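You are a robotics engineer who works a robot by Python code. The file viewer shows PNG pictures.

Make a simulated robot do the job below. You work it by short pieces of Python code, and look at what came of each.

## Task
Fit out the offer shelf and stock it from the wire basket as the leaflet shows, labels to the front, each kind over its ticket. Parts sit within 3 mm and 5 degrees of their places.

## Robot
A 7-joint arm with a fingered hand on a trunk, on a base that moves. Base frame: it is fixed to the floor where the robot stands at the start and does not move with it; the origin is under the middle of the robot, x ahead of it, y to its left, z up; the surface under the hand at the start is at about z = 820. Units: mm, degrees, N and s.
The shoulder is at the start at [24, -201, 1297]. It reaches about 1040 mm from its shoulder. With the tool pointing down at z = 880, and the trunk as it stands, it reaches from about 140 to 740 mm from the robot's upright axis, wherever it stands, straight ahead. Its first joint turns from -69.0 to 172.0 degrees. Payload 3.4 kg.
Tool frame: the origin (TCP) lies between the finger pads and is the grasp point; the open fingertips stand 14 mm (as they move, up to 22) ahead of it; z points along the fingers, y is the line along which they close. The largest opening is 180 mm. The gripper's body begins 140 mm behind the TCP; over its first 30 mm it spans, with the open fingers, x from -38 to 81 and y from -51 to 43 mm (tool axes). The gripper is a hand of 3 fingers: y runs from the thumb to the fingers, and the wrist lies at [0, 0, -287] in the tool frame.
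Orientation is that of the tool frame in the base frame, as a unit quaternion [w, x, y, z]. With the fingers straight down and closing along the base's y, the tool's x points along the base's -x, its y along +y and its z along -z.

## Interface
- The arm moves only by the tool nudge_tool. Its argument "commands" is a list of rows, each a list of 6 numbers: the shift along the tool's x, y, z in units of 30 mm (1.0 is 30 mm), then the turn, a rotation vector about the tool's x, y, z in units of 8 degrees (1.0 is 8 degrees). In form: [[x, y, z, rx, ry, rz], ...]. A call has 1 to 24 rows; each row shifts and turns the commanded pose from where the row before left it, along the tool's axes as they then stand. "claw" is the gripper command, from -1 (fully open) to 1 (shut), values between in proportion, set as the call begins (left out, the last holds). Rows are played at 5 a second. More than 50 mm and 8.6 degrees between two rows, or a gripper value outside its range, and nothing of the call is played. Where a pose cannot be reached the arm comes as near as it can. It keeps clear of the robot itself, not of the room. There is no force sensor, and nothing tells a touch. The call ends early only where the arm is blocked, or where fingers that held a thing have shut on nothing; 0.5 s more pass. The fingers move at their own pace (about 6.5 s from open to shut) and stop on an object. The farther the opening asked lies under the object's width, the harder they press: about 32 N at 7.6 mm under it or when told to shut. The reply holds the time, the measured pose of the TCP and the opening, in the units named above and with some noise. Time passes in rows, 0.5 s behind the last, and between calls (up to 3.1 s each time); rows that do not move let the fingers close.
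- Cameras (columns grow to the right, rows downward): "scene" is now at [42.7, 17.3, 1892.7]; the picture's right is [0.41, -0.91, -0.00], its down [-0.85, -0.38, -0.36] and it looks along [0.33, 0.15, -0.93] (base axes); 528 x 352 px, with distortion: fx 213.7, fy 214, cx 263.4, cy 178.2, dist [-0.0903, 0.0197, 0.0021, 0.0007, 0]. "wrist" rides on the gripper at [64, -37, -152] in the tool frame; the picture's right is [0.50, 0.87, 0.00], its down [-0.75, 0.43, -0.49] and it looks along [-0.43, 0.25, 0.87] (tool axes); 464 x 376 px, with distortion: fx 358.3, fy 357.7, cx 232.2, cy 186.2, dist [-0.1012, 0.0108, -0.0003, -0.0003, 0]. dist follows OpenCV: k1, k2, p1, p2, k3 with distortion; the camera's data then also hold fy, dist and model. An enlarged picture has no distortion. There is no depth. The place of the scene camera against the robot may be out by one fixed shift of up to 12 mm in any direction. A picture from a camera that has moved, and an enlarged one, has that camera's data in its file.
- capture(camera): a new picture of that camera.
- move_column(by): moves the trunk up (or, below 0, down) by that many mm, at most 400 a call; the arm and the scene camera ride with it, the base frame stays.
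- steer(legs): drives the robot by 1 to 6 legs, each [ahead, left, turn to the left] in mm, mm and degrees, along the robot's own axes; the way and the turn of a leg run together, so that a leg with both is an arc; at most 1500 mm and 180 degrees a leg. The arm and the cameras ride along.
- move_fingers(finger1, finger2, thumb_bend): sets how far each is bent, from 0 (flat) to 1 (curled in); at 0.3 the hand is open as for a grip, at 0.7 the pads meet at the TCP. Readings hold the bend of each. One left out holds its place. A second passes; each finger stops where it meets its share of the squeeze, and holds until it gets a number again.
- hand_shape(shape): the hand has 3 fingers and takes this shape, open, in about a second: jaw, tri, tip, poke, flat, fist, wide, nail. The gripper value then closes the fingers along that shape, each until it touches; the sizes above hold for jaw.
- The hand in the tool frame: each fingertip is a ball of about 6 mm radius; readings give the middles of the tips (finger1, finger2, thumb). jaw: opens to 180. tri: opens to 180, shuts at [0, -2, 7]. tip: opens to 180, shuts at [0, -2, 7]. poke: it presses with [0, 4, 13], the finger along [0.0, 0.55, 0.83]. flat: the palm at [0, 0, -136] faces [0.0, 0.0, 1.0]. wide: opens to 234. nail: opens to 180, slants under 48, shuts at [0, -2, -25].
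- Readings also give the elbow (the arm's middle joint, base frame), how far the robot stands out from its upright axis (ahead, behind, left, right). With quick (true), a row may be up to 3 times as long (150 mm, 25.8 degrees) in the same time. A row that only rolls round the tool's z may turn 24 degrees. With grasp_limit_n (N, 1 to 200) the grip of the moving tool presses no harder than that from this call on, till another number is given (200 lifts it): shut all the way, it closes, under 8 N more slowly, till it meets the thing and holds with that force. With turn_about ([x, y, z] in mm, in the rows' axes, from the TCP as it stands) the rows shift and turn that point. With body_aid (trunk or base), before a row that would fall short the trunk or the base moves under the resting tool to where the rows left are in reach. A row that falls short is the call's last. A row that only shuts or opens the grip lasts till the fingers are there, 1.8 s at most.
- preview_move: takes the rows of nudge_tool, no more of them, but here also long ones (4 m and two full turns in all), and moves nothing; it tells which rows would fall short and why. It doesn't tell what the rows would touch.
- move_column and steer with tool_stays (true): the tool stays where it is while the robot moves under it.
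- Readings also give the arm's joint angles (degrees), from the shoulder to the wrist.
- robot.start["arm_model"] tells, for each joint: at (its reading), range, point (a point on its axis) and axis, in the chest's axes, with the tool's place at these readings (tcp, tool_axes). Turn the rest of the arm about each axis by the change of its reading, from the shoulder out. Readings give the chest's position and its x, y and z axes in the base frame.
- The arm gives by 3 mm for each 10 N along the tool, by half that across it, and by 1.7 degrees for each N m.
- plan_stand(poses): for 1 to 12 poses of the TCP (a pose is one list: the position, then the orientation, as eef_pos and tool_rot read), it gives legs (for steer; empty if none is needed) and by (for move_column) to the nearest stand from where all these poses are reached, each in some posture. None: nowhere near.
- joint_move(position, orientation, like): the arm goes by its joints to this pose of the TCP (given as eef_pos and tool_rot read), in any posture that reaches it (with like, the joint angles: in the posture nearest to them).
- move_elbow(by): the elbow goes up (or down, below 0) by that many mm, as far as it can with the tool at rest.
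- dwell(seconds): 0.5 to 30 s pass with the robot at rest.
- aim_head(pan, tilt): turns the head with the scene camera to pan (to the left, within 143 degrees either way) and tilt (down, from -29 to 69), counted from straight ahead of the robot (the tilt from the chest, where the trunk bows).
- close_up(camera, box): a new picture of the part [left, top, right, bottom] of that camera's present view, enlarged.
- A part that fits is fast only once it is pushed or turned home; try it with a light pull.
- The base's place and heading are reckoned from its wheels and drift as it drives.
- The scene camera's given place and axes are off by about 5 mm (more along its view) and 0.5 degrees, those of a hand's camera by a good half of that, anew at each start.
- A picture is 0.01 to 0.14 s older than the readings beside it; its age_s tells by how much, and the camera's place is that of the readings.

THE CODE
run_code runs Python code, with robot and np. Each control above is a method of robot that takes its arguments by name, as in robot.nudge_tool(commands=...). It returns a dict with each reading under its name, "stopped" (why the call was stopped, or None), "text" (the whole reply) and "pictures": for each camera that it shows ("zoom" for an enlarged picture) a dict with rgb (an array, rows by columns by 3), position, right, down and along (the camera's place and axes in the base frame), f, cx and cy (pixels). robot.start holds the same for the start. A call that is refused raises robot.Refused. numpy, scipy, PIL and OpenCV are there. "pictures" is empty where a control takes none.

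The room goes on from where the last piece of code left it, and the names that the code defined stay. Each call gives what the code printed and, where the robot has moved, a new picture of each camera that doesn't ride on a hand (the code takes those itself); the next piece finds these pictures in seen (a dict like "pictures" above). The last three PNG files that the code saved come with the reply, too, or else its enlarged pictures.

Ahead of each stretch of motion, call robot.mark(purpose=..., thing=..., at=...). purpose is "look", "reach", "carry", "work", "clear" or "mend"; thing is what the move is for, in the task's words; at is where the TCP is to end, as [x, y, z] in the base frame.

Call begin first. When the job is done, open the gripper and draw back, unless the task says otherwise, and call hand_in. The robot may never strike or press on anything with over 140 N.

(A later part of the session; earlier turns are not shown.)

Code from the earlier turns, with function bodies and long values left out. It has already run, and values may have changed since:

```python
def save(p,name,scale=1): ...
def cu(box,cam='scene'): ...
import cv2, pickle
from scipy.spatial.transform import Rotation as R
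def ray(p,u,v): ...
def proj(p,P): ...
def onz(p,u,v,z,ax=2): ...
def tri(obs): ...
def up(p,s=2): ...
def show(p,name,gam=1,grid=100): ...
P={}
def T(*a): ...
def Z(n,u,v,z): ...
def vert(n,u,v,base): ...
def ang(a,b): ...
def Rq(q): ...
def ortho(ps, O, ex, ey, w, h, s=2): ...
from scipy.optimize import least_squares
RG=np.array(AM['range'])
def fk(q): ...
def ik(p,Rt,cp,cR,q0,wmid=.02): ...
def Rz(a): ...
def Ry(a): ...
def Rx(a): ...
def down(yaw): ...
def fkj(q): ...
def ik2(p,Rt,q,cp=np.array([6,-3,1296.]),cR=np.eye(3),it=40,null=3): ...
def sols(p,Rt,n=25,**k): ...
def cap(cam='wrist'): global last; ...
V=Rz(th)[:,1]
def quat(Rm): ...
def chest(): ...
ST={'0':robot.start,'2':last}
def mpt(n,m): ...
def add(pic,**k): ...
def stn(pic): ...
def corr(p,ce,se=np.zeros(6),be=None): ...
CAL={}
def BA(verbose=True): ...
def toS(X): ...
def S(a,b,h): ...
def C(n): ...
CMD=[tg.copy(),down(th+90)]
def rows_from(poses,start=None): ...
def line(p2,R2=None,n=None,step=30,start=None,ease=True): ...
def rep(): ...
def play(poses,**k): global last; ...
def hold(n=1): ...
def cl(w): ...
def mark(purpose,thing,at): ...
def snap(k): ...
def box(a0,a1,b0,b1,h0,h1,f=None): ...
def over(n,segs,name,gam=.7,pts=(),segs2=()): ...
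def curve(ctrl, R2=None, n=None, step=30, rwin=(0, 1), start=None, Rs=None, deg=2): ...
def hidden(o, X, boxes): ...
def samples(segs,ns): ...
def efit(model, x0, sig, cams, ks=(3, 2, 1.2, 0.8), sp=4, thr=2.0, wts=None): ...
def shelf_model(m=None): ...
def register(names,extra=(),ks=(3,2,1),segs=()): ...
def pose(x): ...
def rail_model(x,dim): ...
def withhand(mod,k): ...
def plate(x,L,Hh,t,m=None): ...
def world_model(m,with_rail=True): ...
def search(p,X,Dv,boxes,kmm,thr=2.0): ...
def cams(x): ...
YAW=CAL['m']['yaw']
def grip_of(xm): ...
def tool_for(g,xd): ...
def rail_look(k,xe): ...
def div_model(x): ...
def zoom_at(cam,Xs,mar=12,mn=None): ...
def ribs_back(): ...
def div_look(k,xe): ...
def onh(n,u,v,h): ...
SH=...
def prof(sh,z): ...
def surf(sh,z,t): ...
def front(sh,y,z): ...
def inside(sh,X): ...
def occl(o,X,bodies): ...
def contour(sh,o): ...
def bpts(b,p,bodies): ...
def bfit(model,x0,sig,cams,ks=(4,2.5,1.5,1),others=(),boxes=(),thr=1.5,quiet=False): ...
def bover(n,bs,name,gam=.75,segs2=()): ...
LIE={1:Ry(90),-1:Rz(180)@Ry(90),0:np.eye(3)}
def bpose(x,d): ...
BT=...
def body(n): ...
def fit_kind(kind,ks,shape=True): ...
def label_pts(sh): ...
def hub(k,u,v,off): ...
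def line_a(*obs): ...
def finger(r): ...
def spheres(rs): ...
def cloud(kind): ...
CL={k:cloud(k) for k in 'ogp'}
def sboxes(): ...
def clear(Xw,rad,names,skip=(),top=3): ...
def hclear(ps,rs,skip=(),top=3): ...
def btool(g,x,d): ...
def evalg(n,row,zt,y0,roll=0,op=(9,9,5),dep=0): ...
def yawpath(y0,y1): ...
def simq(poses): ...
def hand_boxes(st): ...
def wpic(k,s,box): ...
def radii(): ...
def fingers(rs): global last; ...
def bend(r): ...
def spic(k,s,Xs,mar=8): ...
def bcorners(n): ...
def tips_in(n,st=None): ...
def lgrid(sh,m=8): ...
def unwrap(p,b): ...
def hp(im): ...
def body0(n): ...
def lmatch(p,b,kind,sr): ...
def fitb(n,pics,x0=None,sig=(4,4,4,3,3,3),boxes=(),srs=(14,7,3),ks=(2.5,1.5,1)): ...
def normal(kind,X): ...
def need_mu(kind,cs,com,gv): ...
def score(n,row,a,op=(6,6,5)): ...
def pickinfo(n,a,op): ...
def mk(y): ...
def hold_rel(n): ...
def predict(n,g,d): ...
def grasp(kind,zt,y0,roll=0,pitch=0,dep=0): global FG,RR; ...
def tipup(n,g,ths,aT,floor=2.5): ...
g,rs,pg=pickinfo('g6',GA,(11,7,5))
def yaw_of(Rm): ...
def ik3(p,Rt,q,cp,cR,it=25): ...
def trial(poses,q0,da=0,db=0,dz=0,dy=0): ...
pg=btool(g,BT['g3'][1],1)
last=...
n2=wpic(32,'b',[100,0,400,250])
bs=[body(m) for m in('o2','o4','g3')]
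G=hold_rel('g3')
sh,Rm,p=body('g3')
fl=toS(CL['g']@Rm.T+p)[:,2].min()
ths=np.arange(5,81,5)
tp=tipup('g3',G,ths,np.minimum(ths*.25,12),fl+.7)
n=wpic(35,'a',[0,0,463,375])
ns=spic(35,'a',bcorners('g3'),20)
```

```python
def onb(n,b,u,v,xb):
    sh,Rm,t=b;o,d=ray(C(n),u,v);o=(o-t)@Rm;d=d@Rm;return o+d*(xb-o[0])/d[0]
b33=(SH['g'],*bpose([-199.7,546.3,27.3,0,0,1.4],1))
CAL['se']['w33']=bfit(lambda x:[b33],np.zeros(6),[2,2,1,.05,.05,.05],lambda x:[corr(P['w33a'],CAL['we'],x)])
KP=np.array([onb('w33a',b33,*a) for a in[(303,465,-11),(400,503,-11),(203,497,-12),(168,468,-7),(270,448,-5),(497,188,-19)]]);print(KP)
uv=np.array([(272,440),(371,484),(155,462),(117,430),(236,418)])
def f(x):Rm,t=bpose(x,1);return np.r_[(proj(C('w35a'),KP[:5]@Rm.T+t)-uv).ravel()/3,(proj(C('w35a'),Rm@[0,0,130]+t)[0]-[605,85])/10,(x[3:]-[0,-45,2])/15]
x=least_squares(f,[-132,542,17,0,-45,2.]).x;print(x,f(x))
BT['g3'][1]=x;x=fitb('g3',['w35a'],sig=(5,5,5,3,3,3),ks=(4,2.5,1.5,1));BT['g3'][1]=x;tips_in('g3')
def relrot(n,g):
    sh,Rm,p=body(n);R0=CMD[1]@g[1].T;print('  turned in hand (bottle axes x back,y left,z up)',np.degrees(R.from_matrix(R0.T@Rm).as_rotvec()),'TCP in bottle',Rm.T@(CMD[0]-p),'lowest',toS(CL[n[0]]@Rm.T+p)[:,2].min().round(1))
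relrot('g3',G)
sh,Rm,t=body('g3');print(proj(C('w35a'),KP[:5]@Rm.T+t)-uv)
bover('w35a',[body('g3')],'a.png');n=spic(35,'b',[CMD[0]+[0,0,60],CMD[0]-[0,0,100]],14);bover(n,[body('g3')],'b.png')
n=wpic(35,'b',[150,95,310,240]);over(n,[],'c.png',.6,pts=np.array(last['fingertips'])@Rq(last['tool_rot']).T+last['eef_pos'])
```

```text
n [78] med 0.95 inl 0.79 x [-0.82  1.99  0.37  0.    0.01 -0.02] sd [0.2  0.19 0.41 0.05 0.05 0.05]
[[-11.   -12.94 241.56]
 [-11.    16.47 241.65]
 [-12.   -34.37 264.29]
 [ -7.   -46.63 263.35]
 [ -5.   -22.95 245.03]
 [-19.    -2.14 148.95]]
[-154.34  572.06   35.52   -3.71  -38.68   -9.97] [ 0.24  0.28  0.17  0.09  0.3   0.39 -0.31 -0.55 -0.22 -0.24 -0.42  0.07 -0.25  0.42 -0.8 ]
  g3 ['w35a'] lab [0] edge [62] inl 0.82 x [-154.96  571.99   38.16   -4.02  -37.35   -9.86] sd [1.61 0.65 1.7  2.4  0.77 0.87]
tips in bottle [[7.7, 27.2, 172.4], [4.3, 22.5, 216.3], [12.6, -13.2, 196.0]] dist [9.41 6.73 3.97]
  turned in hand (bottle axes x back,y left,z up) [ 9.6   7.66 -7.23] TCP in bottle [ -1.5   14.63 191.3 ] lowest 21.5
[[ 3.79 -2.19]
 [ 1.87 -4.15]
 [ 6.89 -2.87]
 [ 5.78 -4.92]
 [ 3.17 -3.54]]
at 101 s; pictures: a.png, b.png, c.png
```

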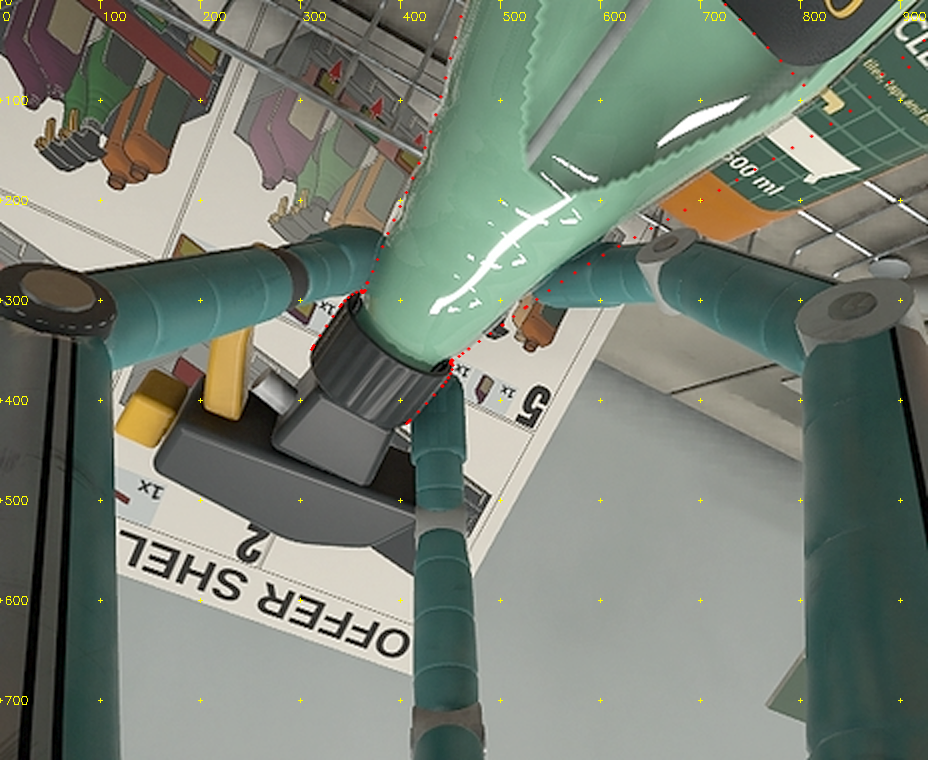

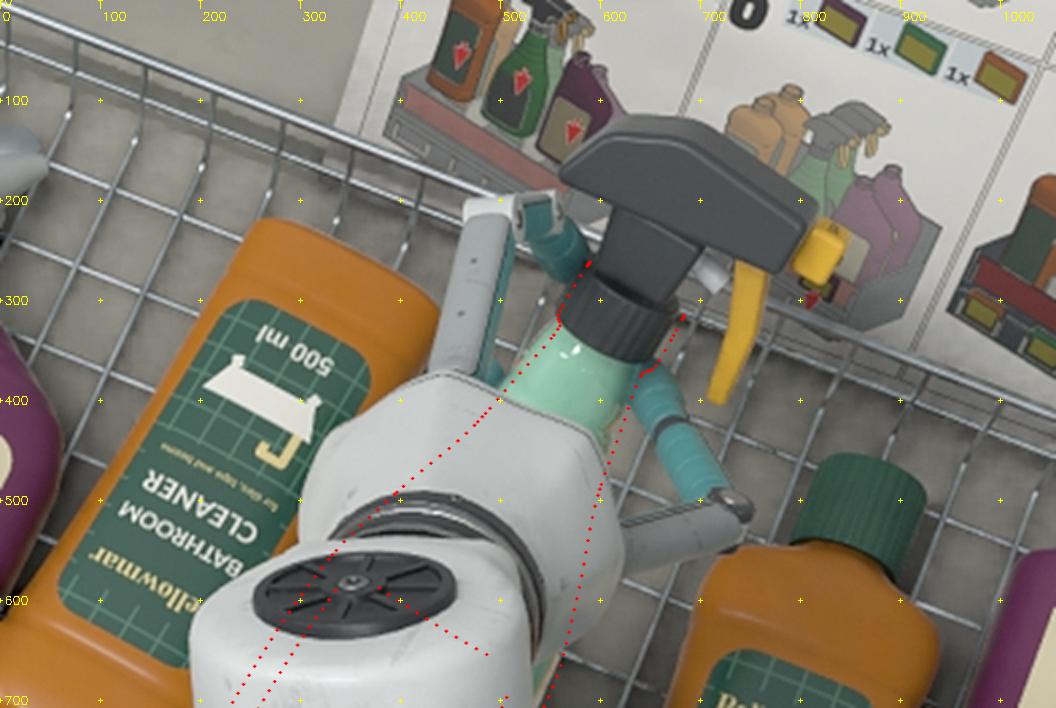

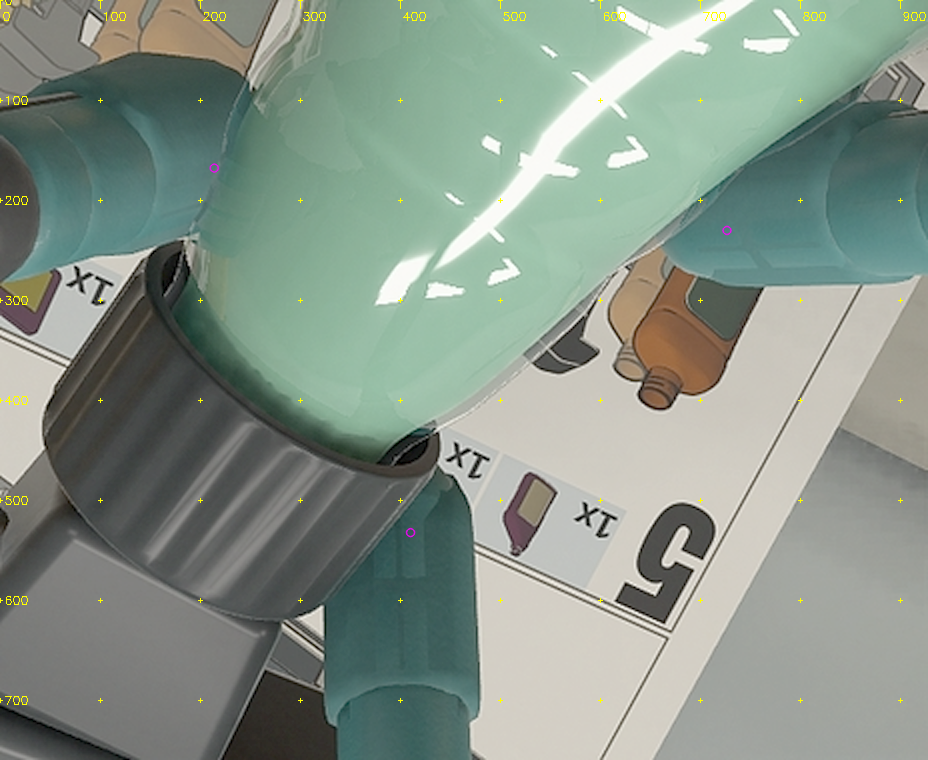

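```python
def arm_boxes(st):
    cp=np.array(st['chest position']);cR=np.array(st['chest axes']).T;p,Rt,pts,J=fkj(np.array(st['joint angles']));pts=pts@cR.T+cp;ax=(J[3:]/np.linalg.norm(J[3:],axis=0)).T@cR.T;B=[]
    e=pts[4]+ax[4]*((pts[5]-pts[4])@ax[4])
    for a,b,r in[(pts[1],pts[3],70),(pts[3],pts[4],72),(pts[4],e,45),(e,pts[5],50)]:
        d=b-a;L=np.linalg.norm(d);B.append((R.align_vectors([d/L],[[0,0,1]])[0].as_matrix(),a,(-r,-r,-r),(r,r,L+r)))
    return B
def spic(k,s,Xs,mar=8):
    n=f's{k}{s}';P[n]=zoom_at('scene',Xs,mar);P[n]['occ']=hand_boxes(ST[str(k)])+arm_boxes(ST[str(k)]);return n
P['s35b']['occ']=hand_boxes(ST['35'])[:-1]
uvs=np.array([(703,245),(613,205),(814,208)])
def f(x):Rm,t=bpose(x,1);return np.r_[(proj(C('w35a'),KP[:5]@Rm.T+t)-uv).ravel()/3,(proj(C('s35b'),KP[:3]@Rm.T+t)-uvs).ravel()/3,(proj(C('w35a'),Rm@KP[5]+t)[0]-[527,165])/4,(x[3:]-[0,-45,2])/15]
x=least_squares(f,[-132,542,17,0,-45,2.]).x;print(x,f(x))
BT['g3'][1]=x;x=fitb('g3',['w35a','w35b','s35b'],sig=(5,5,5,3,3,3),ks=(3,2,1.5,1));BT['g3'][1]=x;tips_in('g3');relrot('g3',G)
ns=spic(35,'c',np.r_[bcorners('p1'),bcorners('o2')],8)
BT['o2'][1]=fitb('o2',[ns],sig=(3,3,.3,.5,.3,2));BT['p1'][1]=fitb('p1',[ns],sig=(3,3,.3,.5,.3,2))
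sh,Rm,t=body('g3');Xw=CL['g'][::5]@Rm.T+t;print(clear(Xw,np.zeros(len(Xw)),CL['g'][::5,2],skip=['g3']))
bover('w35a',[body('g3')],'a.png');bover('s35b',[body('g3')],'b.png');bover(ns,[body(m) for m in('g3','o2','p1')],'c.png')
```

```text
[-127.88  564.32   12.11   -0.21  -46.59   -6.76] [ 0.36 -0.49 -0.43  0.45  1.51  0.97  1.89  0.44  0.52  0.13  1.63  1.24  1.74 -1.34 -1.15  3.64 -2.28  1.21 -0.01 -0.11 -0.58]
  g3 ['w35a', 'w35b', 's35b'] lab [0, 0, 0] edge [61, 34, 65] inl 0.68 x [-133.07  565.03   14.92    2.16  -46.17   -5.5 ] sd [1.36 0.52 1.2  1.14 0.57 0.42]
tips in bottle [[4.0, 26.4, 170.8], [6.3, 20.5, 214.6], [6.7, -15.1, 192.7]] dist [7.5  5.26 1.83]
  turned in hand (bottle axes x back,y left,z up) [ 7.92 -1.21 -0.13] TCP in bottle [ -4.05  14.42 190.61] lowest 0.1
  o2 ['s35c'] lab [110] edge [159] inl 0.97 x [ 57.55 631.96  26.31  -0.6   -0.05  -6.76] sd [0.25 0.21 0.3  0.32 0.21 0.08]
  p1 ['s35c'] lab [105] edge [251] inl 0.95 x [-182.16  738.53   27.95   -0.9    -0.18   -0.2 ] sd [0.13 0.16 0.3  0.25 0.2  0.08]
[(0.0, 'table', '4.0'), (8.0, 'o2', '20.0'), (37.6, 'o4', '42.0')]
at 101 s; pictures: a.png, b.png, c.png
```

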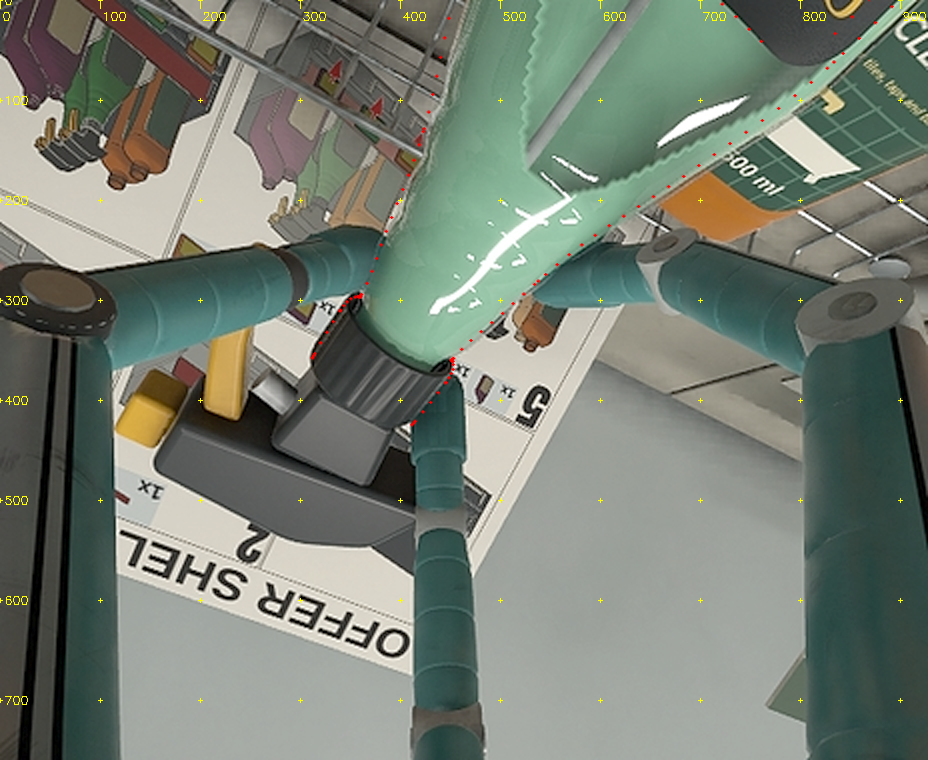

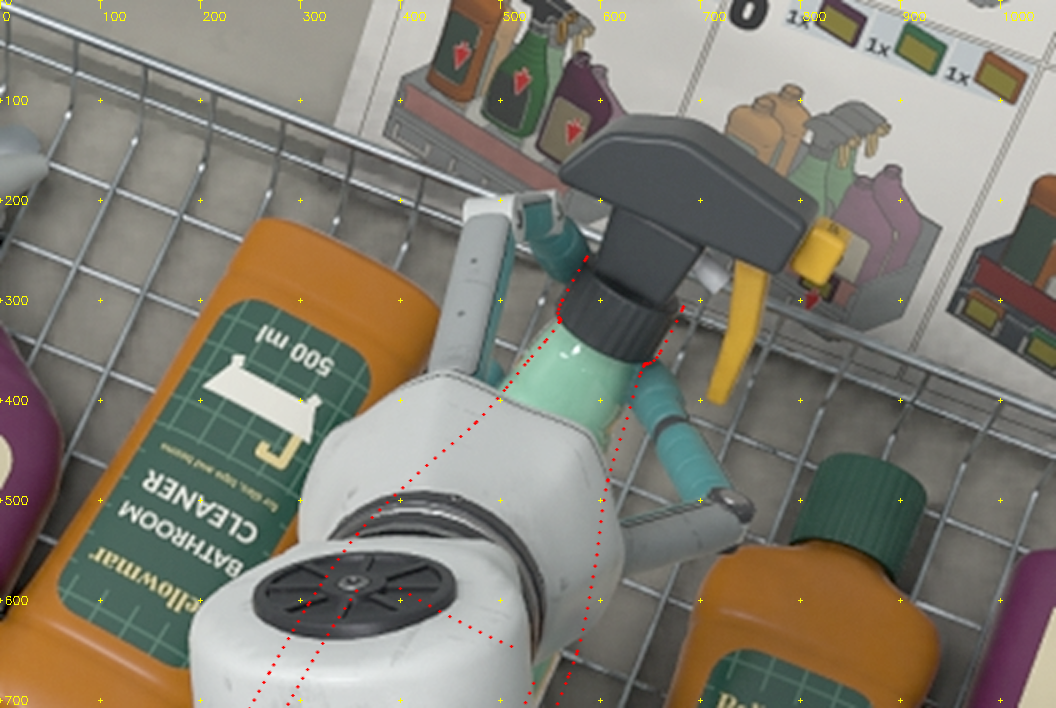

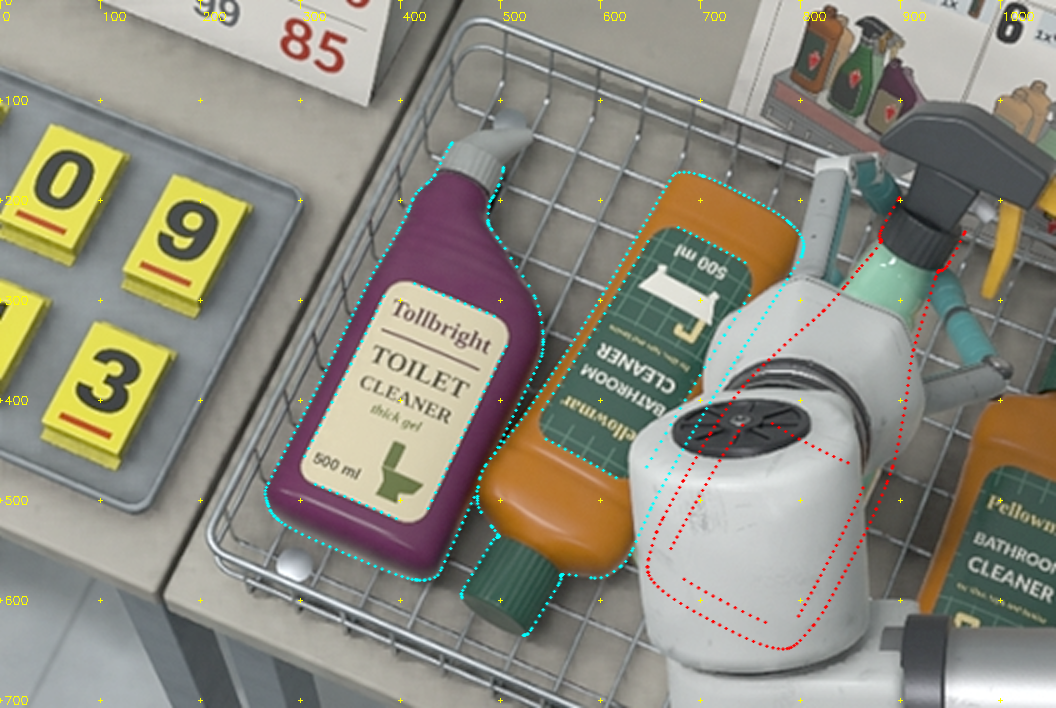

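```python
def tipto(n,g,Rend,nrow,dp,f0,f1):
    sh,R0,p0=body(n);w=R.from_matrix(Rend@R0.T).as_rotvec();t0=toS(p0+R0@g[0]);out=[]
    for t in np.arange(1,nrow+1)/nrow:
        t=.6*t+.4*(3*t*t-2*t**3);Rm=R.from_rotvec(w*t).as_matrix()@R0;low=((CL[n[0]]-g[0])@Rm.T)[:,2].min();out.append((S(t0[0]+dp[0]*t,t0[1]+dp[1]*t,f0+(f1-f0)*t**4-low),Rm@g[1]))
    return out
G=hold_rel('g3')
tp=tipto('g3',G,Rz(YAW+3),10,(5,-12),.5,10)
print(robot.preview_move(commands=rows_from(tp))['text'])
play(tp);predict('g3',G,0)
snap(36);n=wpic(36,'a',[0,0,463,375]);n2=wpic(36,'b',[150,95,310,240]);ns=spic(36,'a',bcorners('g3'),12)
BT['g3'][1]=fitb('g3',[n,n2,ns],ks=(4,3,2,1));tips_in('g3');relrot('g3',G);bover(n,[body('g3')],'a.png');bover(ns,[body('g3')],'b.png')
```

```text
every row is in reach
fingertips at the last pose, as now bent (base frame): [[626.0, 299.0, 1002.0], [629.0, 293.0, 1046.0], [634.0, 258.0, 1024.0]]
t 103.9 stopped None pos [ 621.4  285.6 1021.3] S [  1.61 547.54 200.05] err [ 0.43 -0.74 -0.56] rot err [ 0.08  0.15 -0.12] w 30.7 bend [0.6, 0.64, 0.63] tips [[26.3, 9.8, 7.0], [-20.6, 5.6, 7.4], [0.5, -27.2, 9.7]] q [48.3, 19.5, -121.4, 97.6, -46.3, -99.6, 25.8]
  predicted [  6.05 534.13  10.    -0.     0.     3.  ]
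  g3 ['w36a', 'w36b', 's36a'] lab [0, 0, 0] edge [53, 23, 95] inl 0.67 x [  5.35 533.21  13.53  -0.52   0.5    9.53] sd [0.42 0.33 0.26 0.11 0.14 1.17]
tips in bottle [[4.4, 20.6, 159.7], [5.4, 19.1, 206.7], [3.5, -14.9, 187.6]] dist [0.69 3.59 0.63]
  turned in hand (bottle axes x back,y left,z up) [-0.5   0.52  6.53] TCP in bottle [ -3.31  14.02 187.18] lowest 13.1
at 104 s; pictures: scene, a.png, b.png
```

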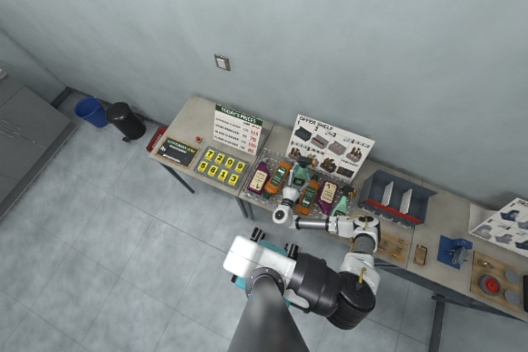

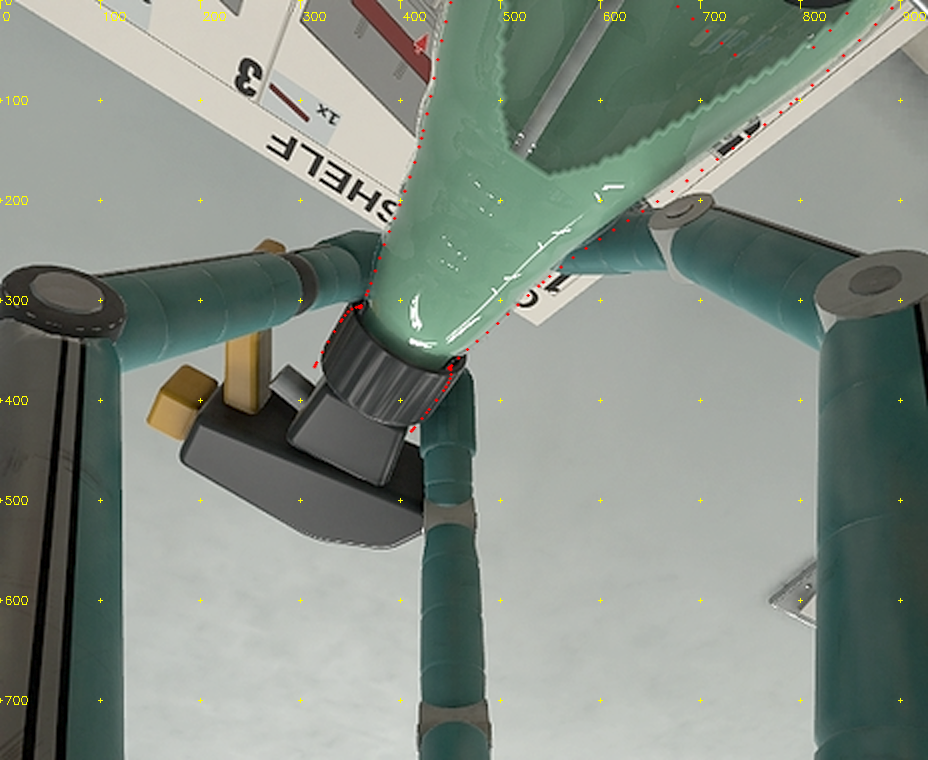

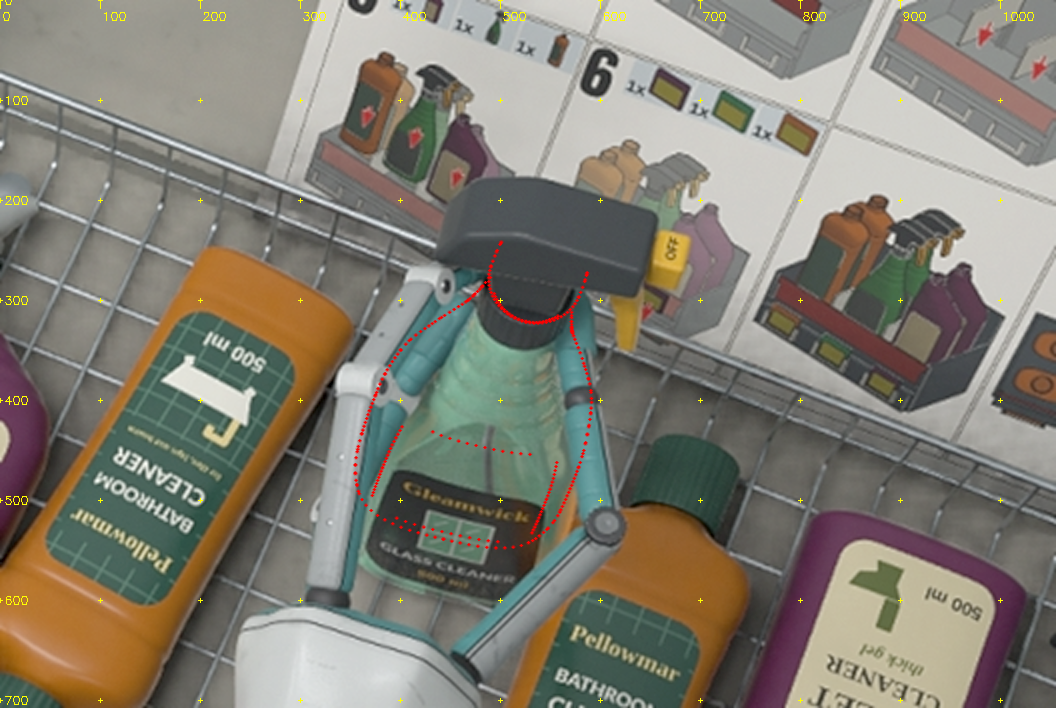

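```python
def about(x,d,zp,rv):
    Rm,t=bpose(x,d);c=t+Rm[:,2]*zp;R2=Rm@R.from_rotvec(np.radians(rv)).as_matrix();return np.r_[toS(c-R2[:,2]*zp),np.degrees(R.from_matrix(Rz(YAW).T@R2@LIE[d].T).as_rotvec())]
def fitb2(n,pics,zp,**k):
    d=BT[n][0];cs=[C(p) for p in pics];best=None
    for rv in[(0,0,0),(0,5,0),(0,-5,0),(5,0,0),(-5,0,0),(0,10,0),(0,-10,0),(0,-18,0)]:
        x=about(BT[n][1],d,zp,rv);c=sum(len(lmatch(p,(SH[n[0]],*bpose(x,d)),n[0],14)) for p in cs)
        if best is None or c>best[0]*1.15:best=(c,x)
    x=fitb(n,pics,x0=best[1],**k);x=fitb(n,pics,x0=x,**k);BT[n][1]=x;return x
predict('g3',G,0)
fitb2('g3',['w36a','w36b','s36a'],200);tips_in('g3');relrot('g3',G)
sh,Rm,t=body('g3');print(proj(C('w36a'),KP[:5]@Rm.T+t)-[(287,436),(384,484),(182,455),(148,418),(250,412)])
bover('w36a',[body('g3')],'a.png');bover('s36a',[body('g3')],'b.png')
```

```text
predicted [  6.05 534.13  10.    -0.     0.     3.  ]
  g3 ['w36a', 'w36b', 's36a'] lab [0, 0, 66] edge [59, 29, 118] inl 0.82 x [-19.76 525.33  13.68  -2.57   4.37   7.24] sd [0.23 0.29 0.31 0.11 0.08 0.42]
  g3 ['w36a', 'w36b', 's36a'] lab [0, 0, 66] edge [60, 30, 121] inl 0.84 x [-19.6  525.77  13.03  -2.41   4.41   7.83] sd [0.22 0.28 0.22 0.11 0.08 0.42]
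tips in bottle [[18.1, 20.1, 162.7], [15.8, 17.4, 209.7], [16.3, -16.2, 189.6]] dist [6.98 7.43 7.56]
  turned in hand (bottle axes x back,y left,z up) [-2.29  4.47  4.83] TCP in bottle [  8.71  12.58 189.46] lowest 10.8
[[ -9.29  31.06]
 [ -7.59  35.84]
 [-10.6   31.39]
 [ -8.47  33.09]
 [ -3.21  31.96]]
at 104 s; pictures: a.png, b.png
```

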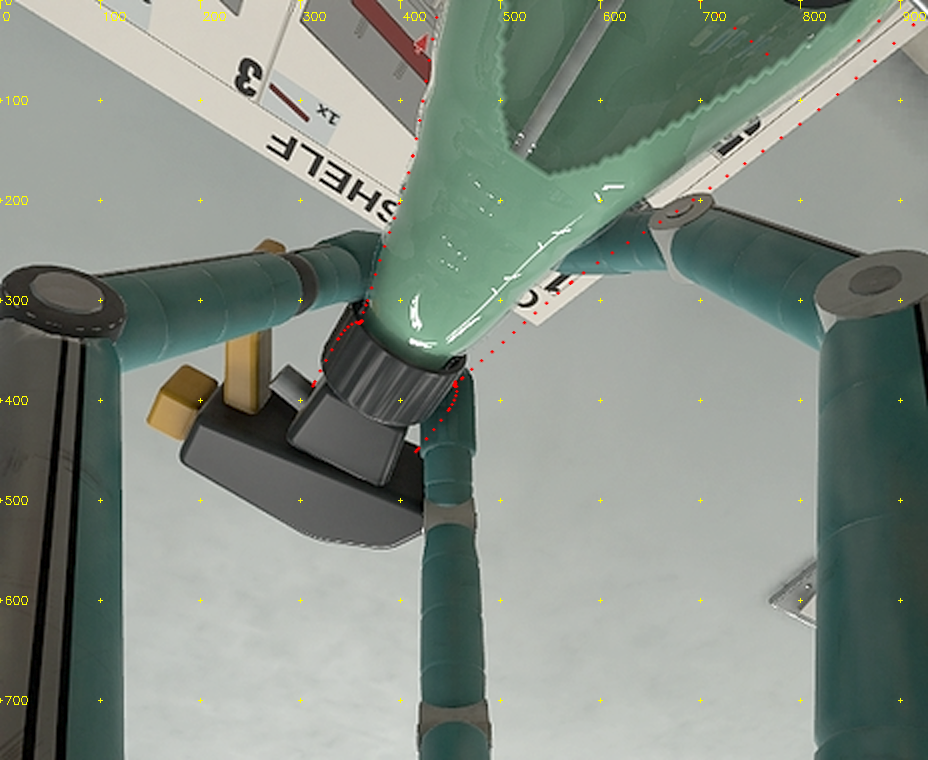

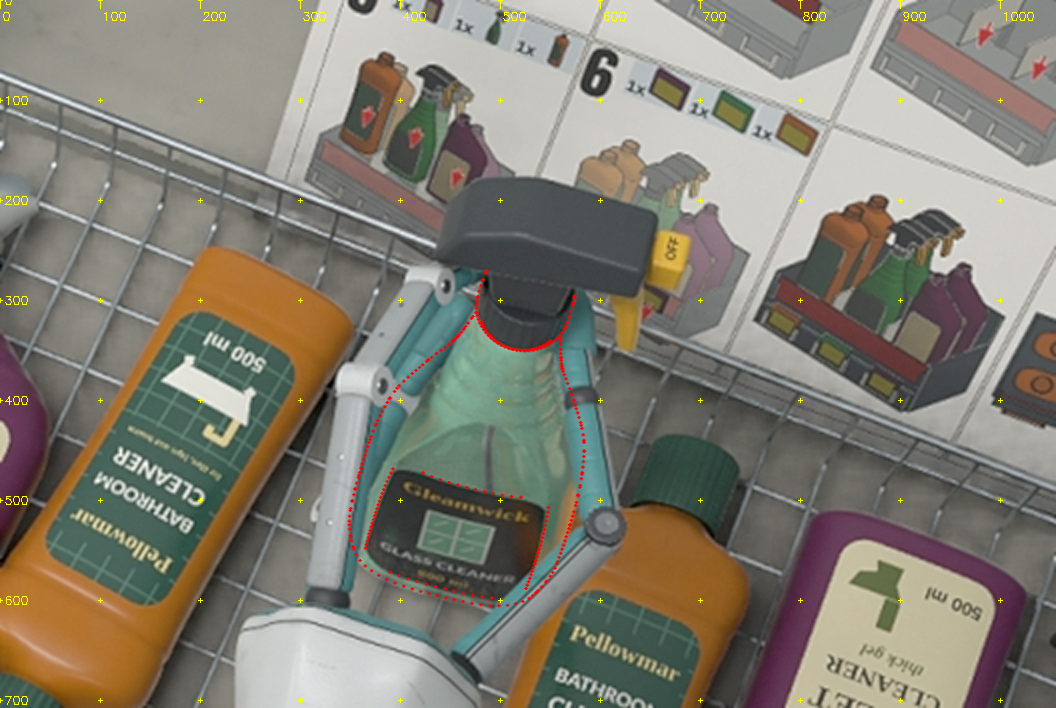

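```python
def fitb(n,pics,x0=None,sig=(4,4,4,3,3,3),boxes=(),srs=(14,7,3),ks=(2.5,1.5,1),kp=()):
    d=BT[n][0];cs=[C(p) for p in pics];sh=SH[n[0]];x=np.array(BT[n][1] if x0 is None else x0,float);x0=x.copy();sig=np.array(sig,float);oth=[body(m) for m in BT if m!=n];kp=[(C(a),np.array(b),np.array(c)) for a,b,c in kp]
    for sr,k in [(s_,None) for s_ in srs]+[(2,k) for k in ks]:
        b=(sh,*bpose(x,d));L=[lmatch(p,b,n[0],sr) for p in cs];M=[];sc=[max(2,.5*p['f']/np.linalg.norm(b[2]+b[1][:,2]*90-p['position'])) for p in cs]
        if k:
            for p,w_ in zip(cs,sc):
                z,t,X,D,ok=bpts(b,p,[b]+oth);ii=np.where(ok)[0]
                if len(ii):
                    i,q,nn=search(p,X[ii],D[ii],boxes,k,1.5)
                    if len(i):M.append((p,w_,(X[ii[i]]-b[2])@b[1],q,nn))
        def f(y):
            Rm,t=bpose(y,d)
            return np.concatenate([((proj(p,l[:,:3]@Rm.T+t)-l[:,3:])/w_).ravel() for p,l,w_ in zip(cs,L,sc) if len(l)]+[((proj(p,X@Rm.T+t)-q)*nn).sum(1)/w_ for p,w_,X,q,nn in M]+[((proj(p,X@Rm.T+t)-q)/8).ravel() for p,X,q in kp]*12+[(y-x0)/sig*.25]*16)
        if k is None:x=least_squares(f,x,loss='soft_l1',x_scale=sig).x
        s_=least_squares(f,x,loss='cauchy',f_scale=.8,x_scale=sig);x=s_.x
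    Rm,t=bpose(x,d)
    r=s_.fun[:-96];print(' ',n,pics,'lab',[len(l) for l in L],'edge',[len(m[2]) for m in M],'inl',(np.abs(r)<1).mean().round(2),'x',x,'sd',np.sqrt(np.diag(np.linalg.pinv(s_.jac.T@s_.jac))),[np.abs(proj(p,X@Rm.T+t)-q).max().round(1) for p,X,q in kp]);return x
# head corners triangulated from two earlier views of each bottle
b6=body0('g6');b3=body0('g3')
def rayb(n,b,u,v):o,d=ray(C(n),u,v);return (o-b[2])@b[1],d@b[1]
for u33,u1 in[((303,465),(263,484)),((400,503),(343,522)),((203,497),(183,510))]:
    A=np.zeros((3,3));bb=np.zeros(3)
    for o,d in[rayb('w33a',b33,*u33),rayb('w1a',b6,*u1)]:M=np.eye(3)-np.outer(d,d);A+=M;bb+=M@o
    print(np.linalg.solve(A,bb))
for m in('o4','o2','p5'):fitb(m,['s36a'],sig=(3,3,.3,.5,.3,2))
kp=[('w36a',KP[:5],[(287,436),(384,484),(182,455),(148,418),(250,412)])]
for i in range(2):BT['g3'][1]=fitb('g3',['w36a','w36b','s36a'],kp=kp)
tips_in('g3');relrot('g3',G);bover('w36a',[body('g3')],'a.png');bover('s36a',[body('g3')],'b.png')
```

```text
[-10.47 -12.88 241.96]
[-11.67  16.5  240.78]
[-11.57 -34.09 264.55]
  o4 ['s36a'] lab [46] edge [105] inl 0.96 x [-188.64  446.27   26.4    -0.29   -0.04   -0.15] sd [0.21 0.47 0.3  0.38 0.18 0.14] []
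  o2 ['s36a'] lab [129] edge [196] inl 1.0 x [ 57.62 632.12  26.29  -0.47   0.02  -6.71] sd [0.23 0.17 0.3  0.24 0.17 0.08] []
  p5 ['s36a'] lab [56] edge [120] inl 0.94 x [ 51.41 348.73  26.8   -0.06   0.25   0.05] sd [0.22 0.2  0.3  0.3  0.23 0.19] []
  g3 ['w36a', 'w36b', 's36a'] lab [0, 0, 68] edge [68, 42, 90] inl 0.88 x [-17.07 525.72   5.58  -1.99   4.77   6.94] sd [0.23 0.22 0.18 0.08 0.09 0.32] [np.float64(6.2)]
  g3 ['w36a', 'w36b', 's36a'] lab [0, 0, 68] edge [68, 42, 90] inl 0.88 x [-17.05 525.72   5.56  -1.99   4.76   6.93] sd [0.24 0.22 0.18 0.08 0.1  0.32] [np.float64(6.2)]
tips in bottle [[13.7, 21.8, 169.9], [11.2, 19.5, 216.9], [12.3, -14.2, 197.1]] dist [6.76 5.46 4.64]
  turned in hand (bottle axes x back,y left,z up) [-1.87  4.81  3.94] TCP in bottle [  4.23  14.4  196.63] lowest 3.4
at 104 s; pictures: a.png, b.png
```

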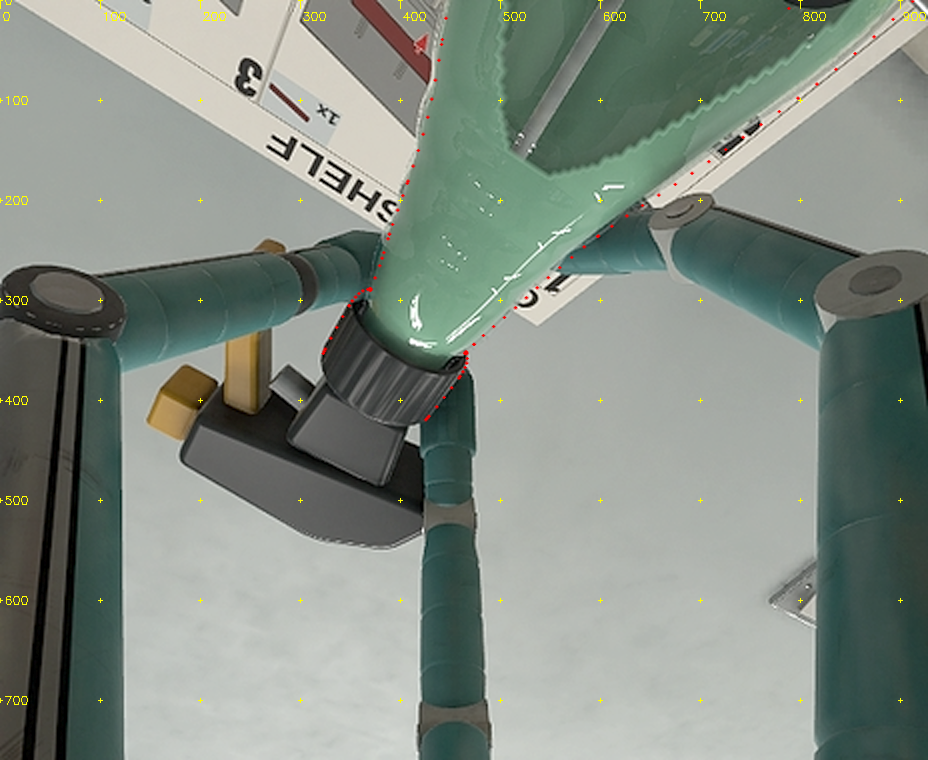

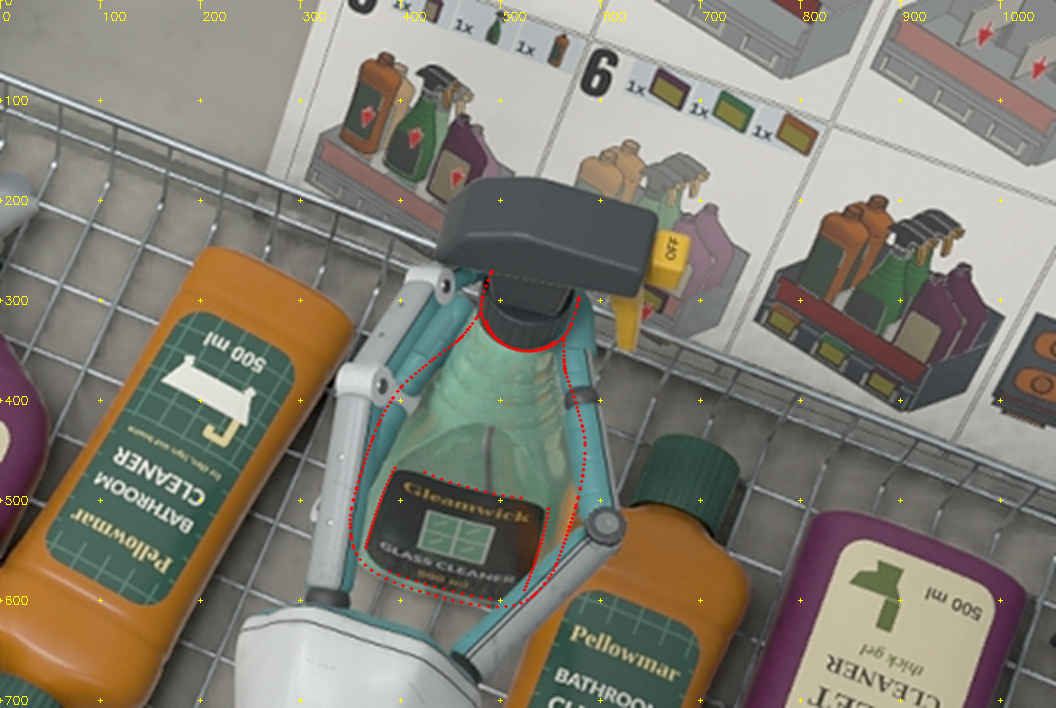

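```python
G=hold_rel('g3')
def track(n0,n1,uv,h=26,sr=60):
    g=lambda n:cv2.GaussianBlur(np.hypot(*np.gradient(cv2.GaussianBlur(np.log(P[n]['rgb'].astype(np.float32)+12),(0,0),1.3),axis=(0,1))).sum(2),(0,0),1)**.6
    A,B=g(n0),g(n1);out=[];sc=[]
    for u,v in np.round(uv).astype(int):
        m=cv2.matchTemplate(B[v-h-sr:v+h+sr+1,max(0,u-h-sr):u+h+sr+1],A[v-h:v+h+1,u-h:u+h+1],cv2.TM_CCOEFF_NORMED);_,mx,_,(a,b)=cv2.minMaxLoc(m);out.append((max(0,u-h-sr)+h+a,v+b-sr));sc.append(round(mx,2))
    print('  tracked',np.array(out)-uv if 0 else (np.array(out)-uv).tolist(),sc);return np.array(out)
REF=['w36a',np.array(kp[0][2])]
def glook(n,k,reg=False):
    snap(k);a=wpic(k,'a',[0,0,463,375]);b=wpic(k,'b',[150,95,310,240]);c=spic(k,'a',np.r_[bcorners(n),[S(0,0,58),S(0,160,58)]] if reg else bcorners(n),10)
    if reg:regs(k)
    uv=track(REF[0],a,REF[1]);kp=[(a,KP[:5],uv)]
    fitb2(n,[a,b,c],200,kp=kp,boxes=SB());tips_in(n);relrot(n,G);bover(a,[body(n)],'a.png');bover(c,[body(n)],'b.png')
def SB():return [(Rz(YAW),S(0,0,0),lo,hi) for k,(lo,hi) in sboxes().items() if k[:3] not in('rim','tab')]
def regs(k):
    d=spic(k,'r',[S(a,b,h) for a in(-25,160) for b in(-165,165) for h in(0,190)],3)
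    ex=SB()+arm_boxes(ST[str(k)])+[(body(m)[1],body(m)[2],(-26,-46,0),(26,46,265)) for m in BT if BT[m][0]==0]
    register([d],ex,ks=(3,2,1))
play(line(CMD[0]+[0,0,20]+4*V,n=3));predict('g3',G,0);glook('g3',37)
```

```text
t 104.9 stopped None pos [ 620.7  289.9 1041.1] S [  1.33 551.88 219.85] err [ 0.12 -0.42 -0.76] rot err [ 0.01 -0.    0.13] w 30.8 bend [0.6, 0.64, 0.63] tips [[28.0, 10.5, 7.4], [-19.8, 4.8, 8.9], [0.5, -27.2, 9.7]] q [47.0, 20.6, -117.4, 100.3, -48.2, -98.4, 21.4]
  predicted [-17.05 529.72  25.56  -1.99   4.76   6.93]
  tracked [[1, 0], [3, -1], [1, 2], [0, 2], [1, 1]] [0.98, 0.97, 0.99, 0.99, 0.98]
  g3 ['w37a', 'w37b', 's37a'] lab [0, 0, 72] edge [66, 38, 99] inl 0.9 x [-14.95 527.28  22.66  -2.98   4.34   6.12] sd [0.21 0.22 0.18 0.08 0.08 0.32] [np.float64(6.3)]
  g3 ['w37a', 'w37b', 's37a'] lab [0, 0, 72] edge [66, 38, 99] inl 0.9 x [-14.94 527.26  22.66  -2.98   4.34   6.1 ] sd [0.21 0.22 0.18 0.08 0.08 0.32] [np.float64(6.3)]
tips in bottle [[12.7, 22.7, 171.2], [11.3, 18.0, 219.1], [11.5, -14.4, 199.5]] dist [7.12 2.88 3.82]
  turned in hand (bottle axes x back,y left,z up) [-0.98 -0.35 -0.88] TCP in bottle [  3.17  13.65 199.7 ] lowest 20.1
at 105 s; pictures: scene, a.png, b.png
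```

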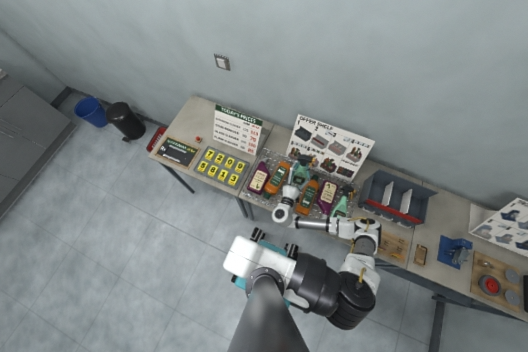

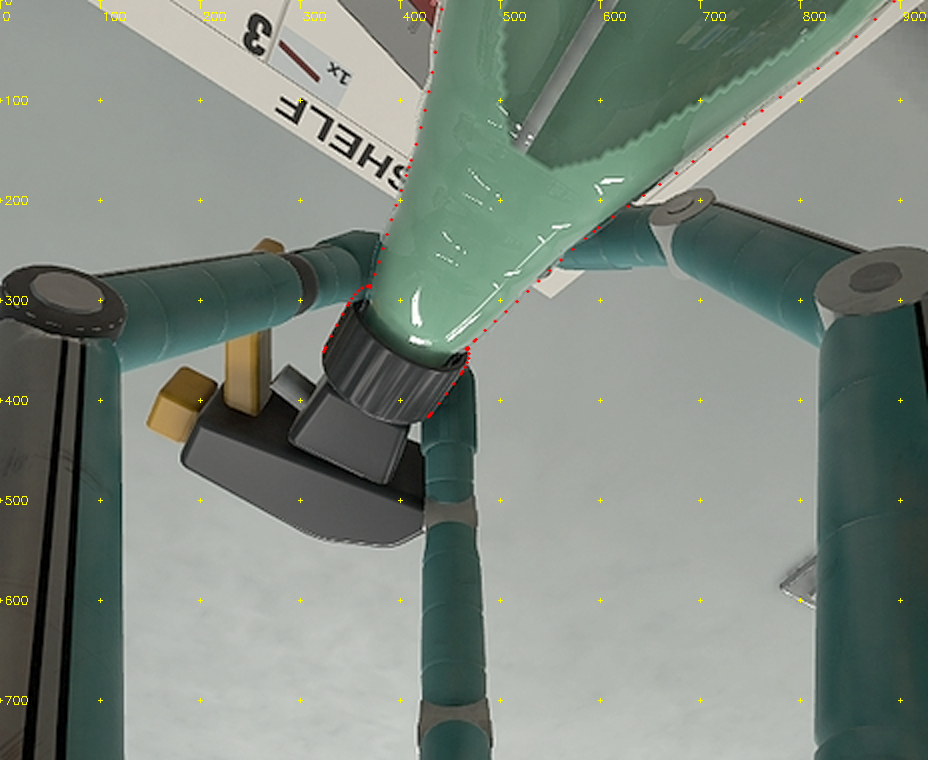

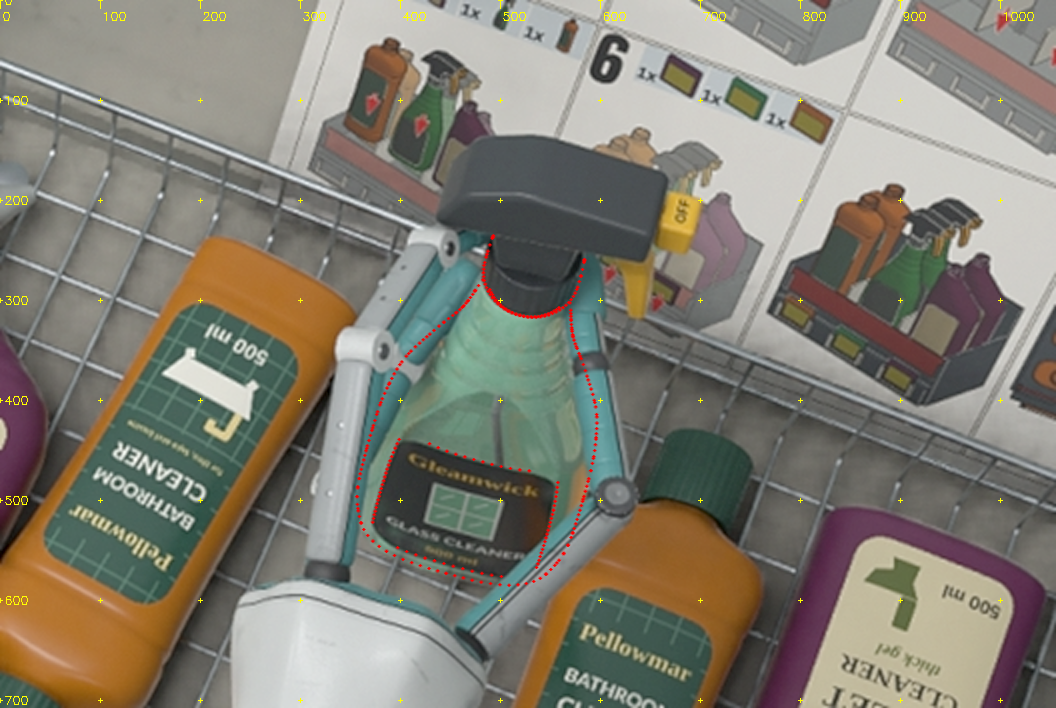

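```python
ks_all=[k for k in ST if 'w'+k in P and k!='1']
CAMP=np.mean([Rq(ST[k]['tool_rot']).T@(P['w'+k]['position']-ST[k]['eef_pos']) for k in ks_all],0)
camR=lambda p:np.array([p['right'],p['down'],p['along']]).T
CAMR=R.from_matrix([Rq(ST[k]['tool_rot']).T@camR(P['w'+k]) for k in ks_all]).mean().as_matrix();print(CAMP)
def snap(k):
    ST[str(k)]=last;p=P[f'w{k}']=cap();Re=Rq(last['tool_rot']);Rc=camR(p)@CAMR.T;ps=[p['position']-Rc@CAMP,np.array(last['eef_pos'])];Rs=[Rc,Re]
    if np.linalg.norm(np.mean(ps,0)-CMD[0])<2.2:ps.append(CMD[0]);Rs.append(CMD[1])
    Rm=R.from_matrix(Rs).mean().as_matrix();CAL['se'][f'w{k}']=np.r_[np.mean(ps,0)+Rm@CAMP-p['position'],np.degrees(R.from_matrix(Rm@Rc.T).as_rotvec())];return p
def pclear(path,n,g,skip=()):
    out=[];X=CL[n[0]][::7]
    for p,Rm in path:
        Rb=Rm@g[1].T;Xw=(X-g[0])@Rb.T+p;out.append((clear(Xw,np.zeros(len(X)),X[:,2],skip=[n,*skip],top=1)[0][:2],hclear((p,Rm),radii(),skip=[n],top=1)[0][0]))
    return out
def margin(path):
    o=simq(path);return o[:,7].max(),np.minimum(o[:,:7]-RG[:,0],RG[:,1]-o[:,:7]).min(0)
G=hold_rel('g3');tg=btool(G,[111,0,140,0,0,0],0);off=tg[0]-S(111,0,140)
path=curve([CMD[0]+[0,0,90],S(20,330,150)+off,S(95,100,165)+off,S(111,0,165)+off,tg[0]],tg[1],n=24,step=34,rwin=(.1,.7))
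print(pclear(path,'g3',G));print(margin(path));r=robot.preview_move(commands=rows_from(path));print(r['text'],max(np.linalg.norm(x[:3]) for x in rows_from(path))*30)
if r['text'].startswith('every row'):
    play(path);predict('g3',G,0);glook('g3',38,True)
```

```text
[  63.8   -36.92 -151.17]
[((5.0, 'o4'), 97.7), ((14.6, 'o4'), 113.5), ((28.7, 'o4'), 131.4), ((44.8, 'o4'), 149.3), ((59.9, 'o4'), 164.7), ((71.5, 'o4'), 176.5), ((78.8, 'o4'), 184.4), ((83.6, 'p5'), 189.5), ((86.9, 'p5'), 194.3), ((90.6, 'p5'), 199.1), ((92.9, 'rimB'), 203.9), ((92.8, 'rimB'), 200.1), ((67.9, 'wallL'), 186.3), ((48.2, 'wallL'), 173.8), ((40.9, 'wallL'), 165.1), ((42.5, 'wallL'), 155.4), ((44.1, 'wallL'), 146.6), ((37.7, 'divL'), 142.5), ((32.0, 'divL'), 139.8), ((26.9, 'back'), 137.7), ((23.0, 'back'), 135.7), ((19.8, 'back'), 131.6), ((17.2, 'back'), 123.1), ((14.7, 'divR'), 110.9)]
(np.float64(0.0), array([113.,  45.,  31.,  20.,  87.,  17.,  99.]))
every row is in reach
fingertips at the last pose, as now bent (base frame): [[793.0, -225.0, 1134.0], [792.0, -229.0, 1182.0], [795.0, -261.0, 1162.0]] 32.68672625966696
t 111.0 stopped None pos [ 785.2 -234.2 1161. ] S [114.44  14.35 339.75] err [0.2  0.72 0.05] rot err [0.11 0.15 0.19] w 31.1 bend [0.6, 0.64, 0.63] tips [[29.6, 8.8, 6.9], [-19.7, 4.5, 7.8], [0.5, -27.2, 9.7]] q [68.6, 81.9, -114.0, 94.0, -73.6, -50.5, 71.4]
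  predicted [111.   0. 140.  -0.   0.  -0.]
  n [393] med px 0.02 x [ 0.04 -0.15 -0.19  0.   -0.01 -0.  ] sd [0.9  0.84 0.77 0.04 0.04 0.05]
  tracked [[4, 1], [6, -2], [4, 4], [1, 5], [2, 2]] [0.95, 0.97, 0.98, 0.94, 0.96]
  g3 ['w38a', 'w38b', 's38a'] lab [0, 0, 21] edge [65, 38, 154] inl 0.89 x [110.49  -1.57 142.6   -0.58   0.43  -1.12] sd [0.34 0.24 0.18 0.08 0.13 0.36] [np.float64(7.6)]
  g3 ['w38a', 'w38b', 's38a'] lab [0, 0, 21] edge [65, 38, 153] inl 0.88 x [110.47  -1.58 142.61  -0.59   0.44  -1.15] sd [0.35 0.24 0.18 0.08 0.13 0.36] [np.float64(7.6)]
tips in bottle [[11.1, 22.3, 168.1], [8.9, 18.4, 217.4], [11.0, -13.5, 197.6]] dist [5.41 4.34 3.34]
  turned in hand (bottle axes x back,y left,z up) [-0.59  0.44 -1.15] TCP in bottle [  1.9   13.27 197.25] lowest 142.2
at 111 s; pictures: scene, a.png, b.png
```

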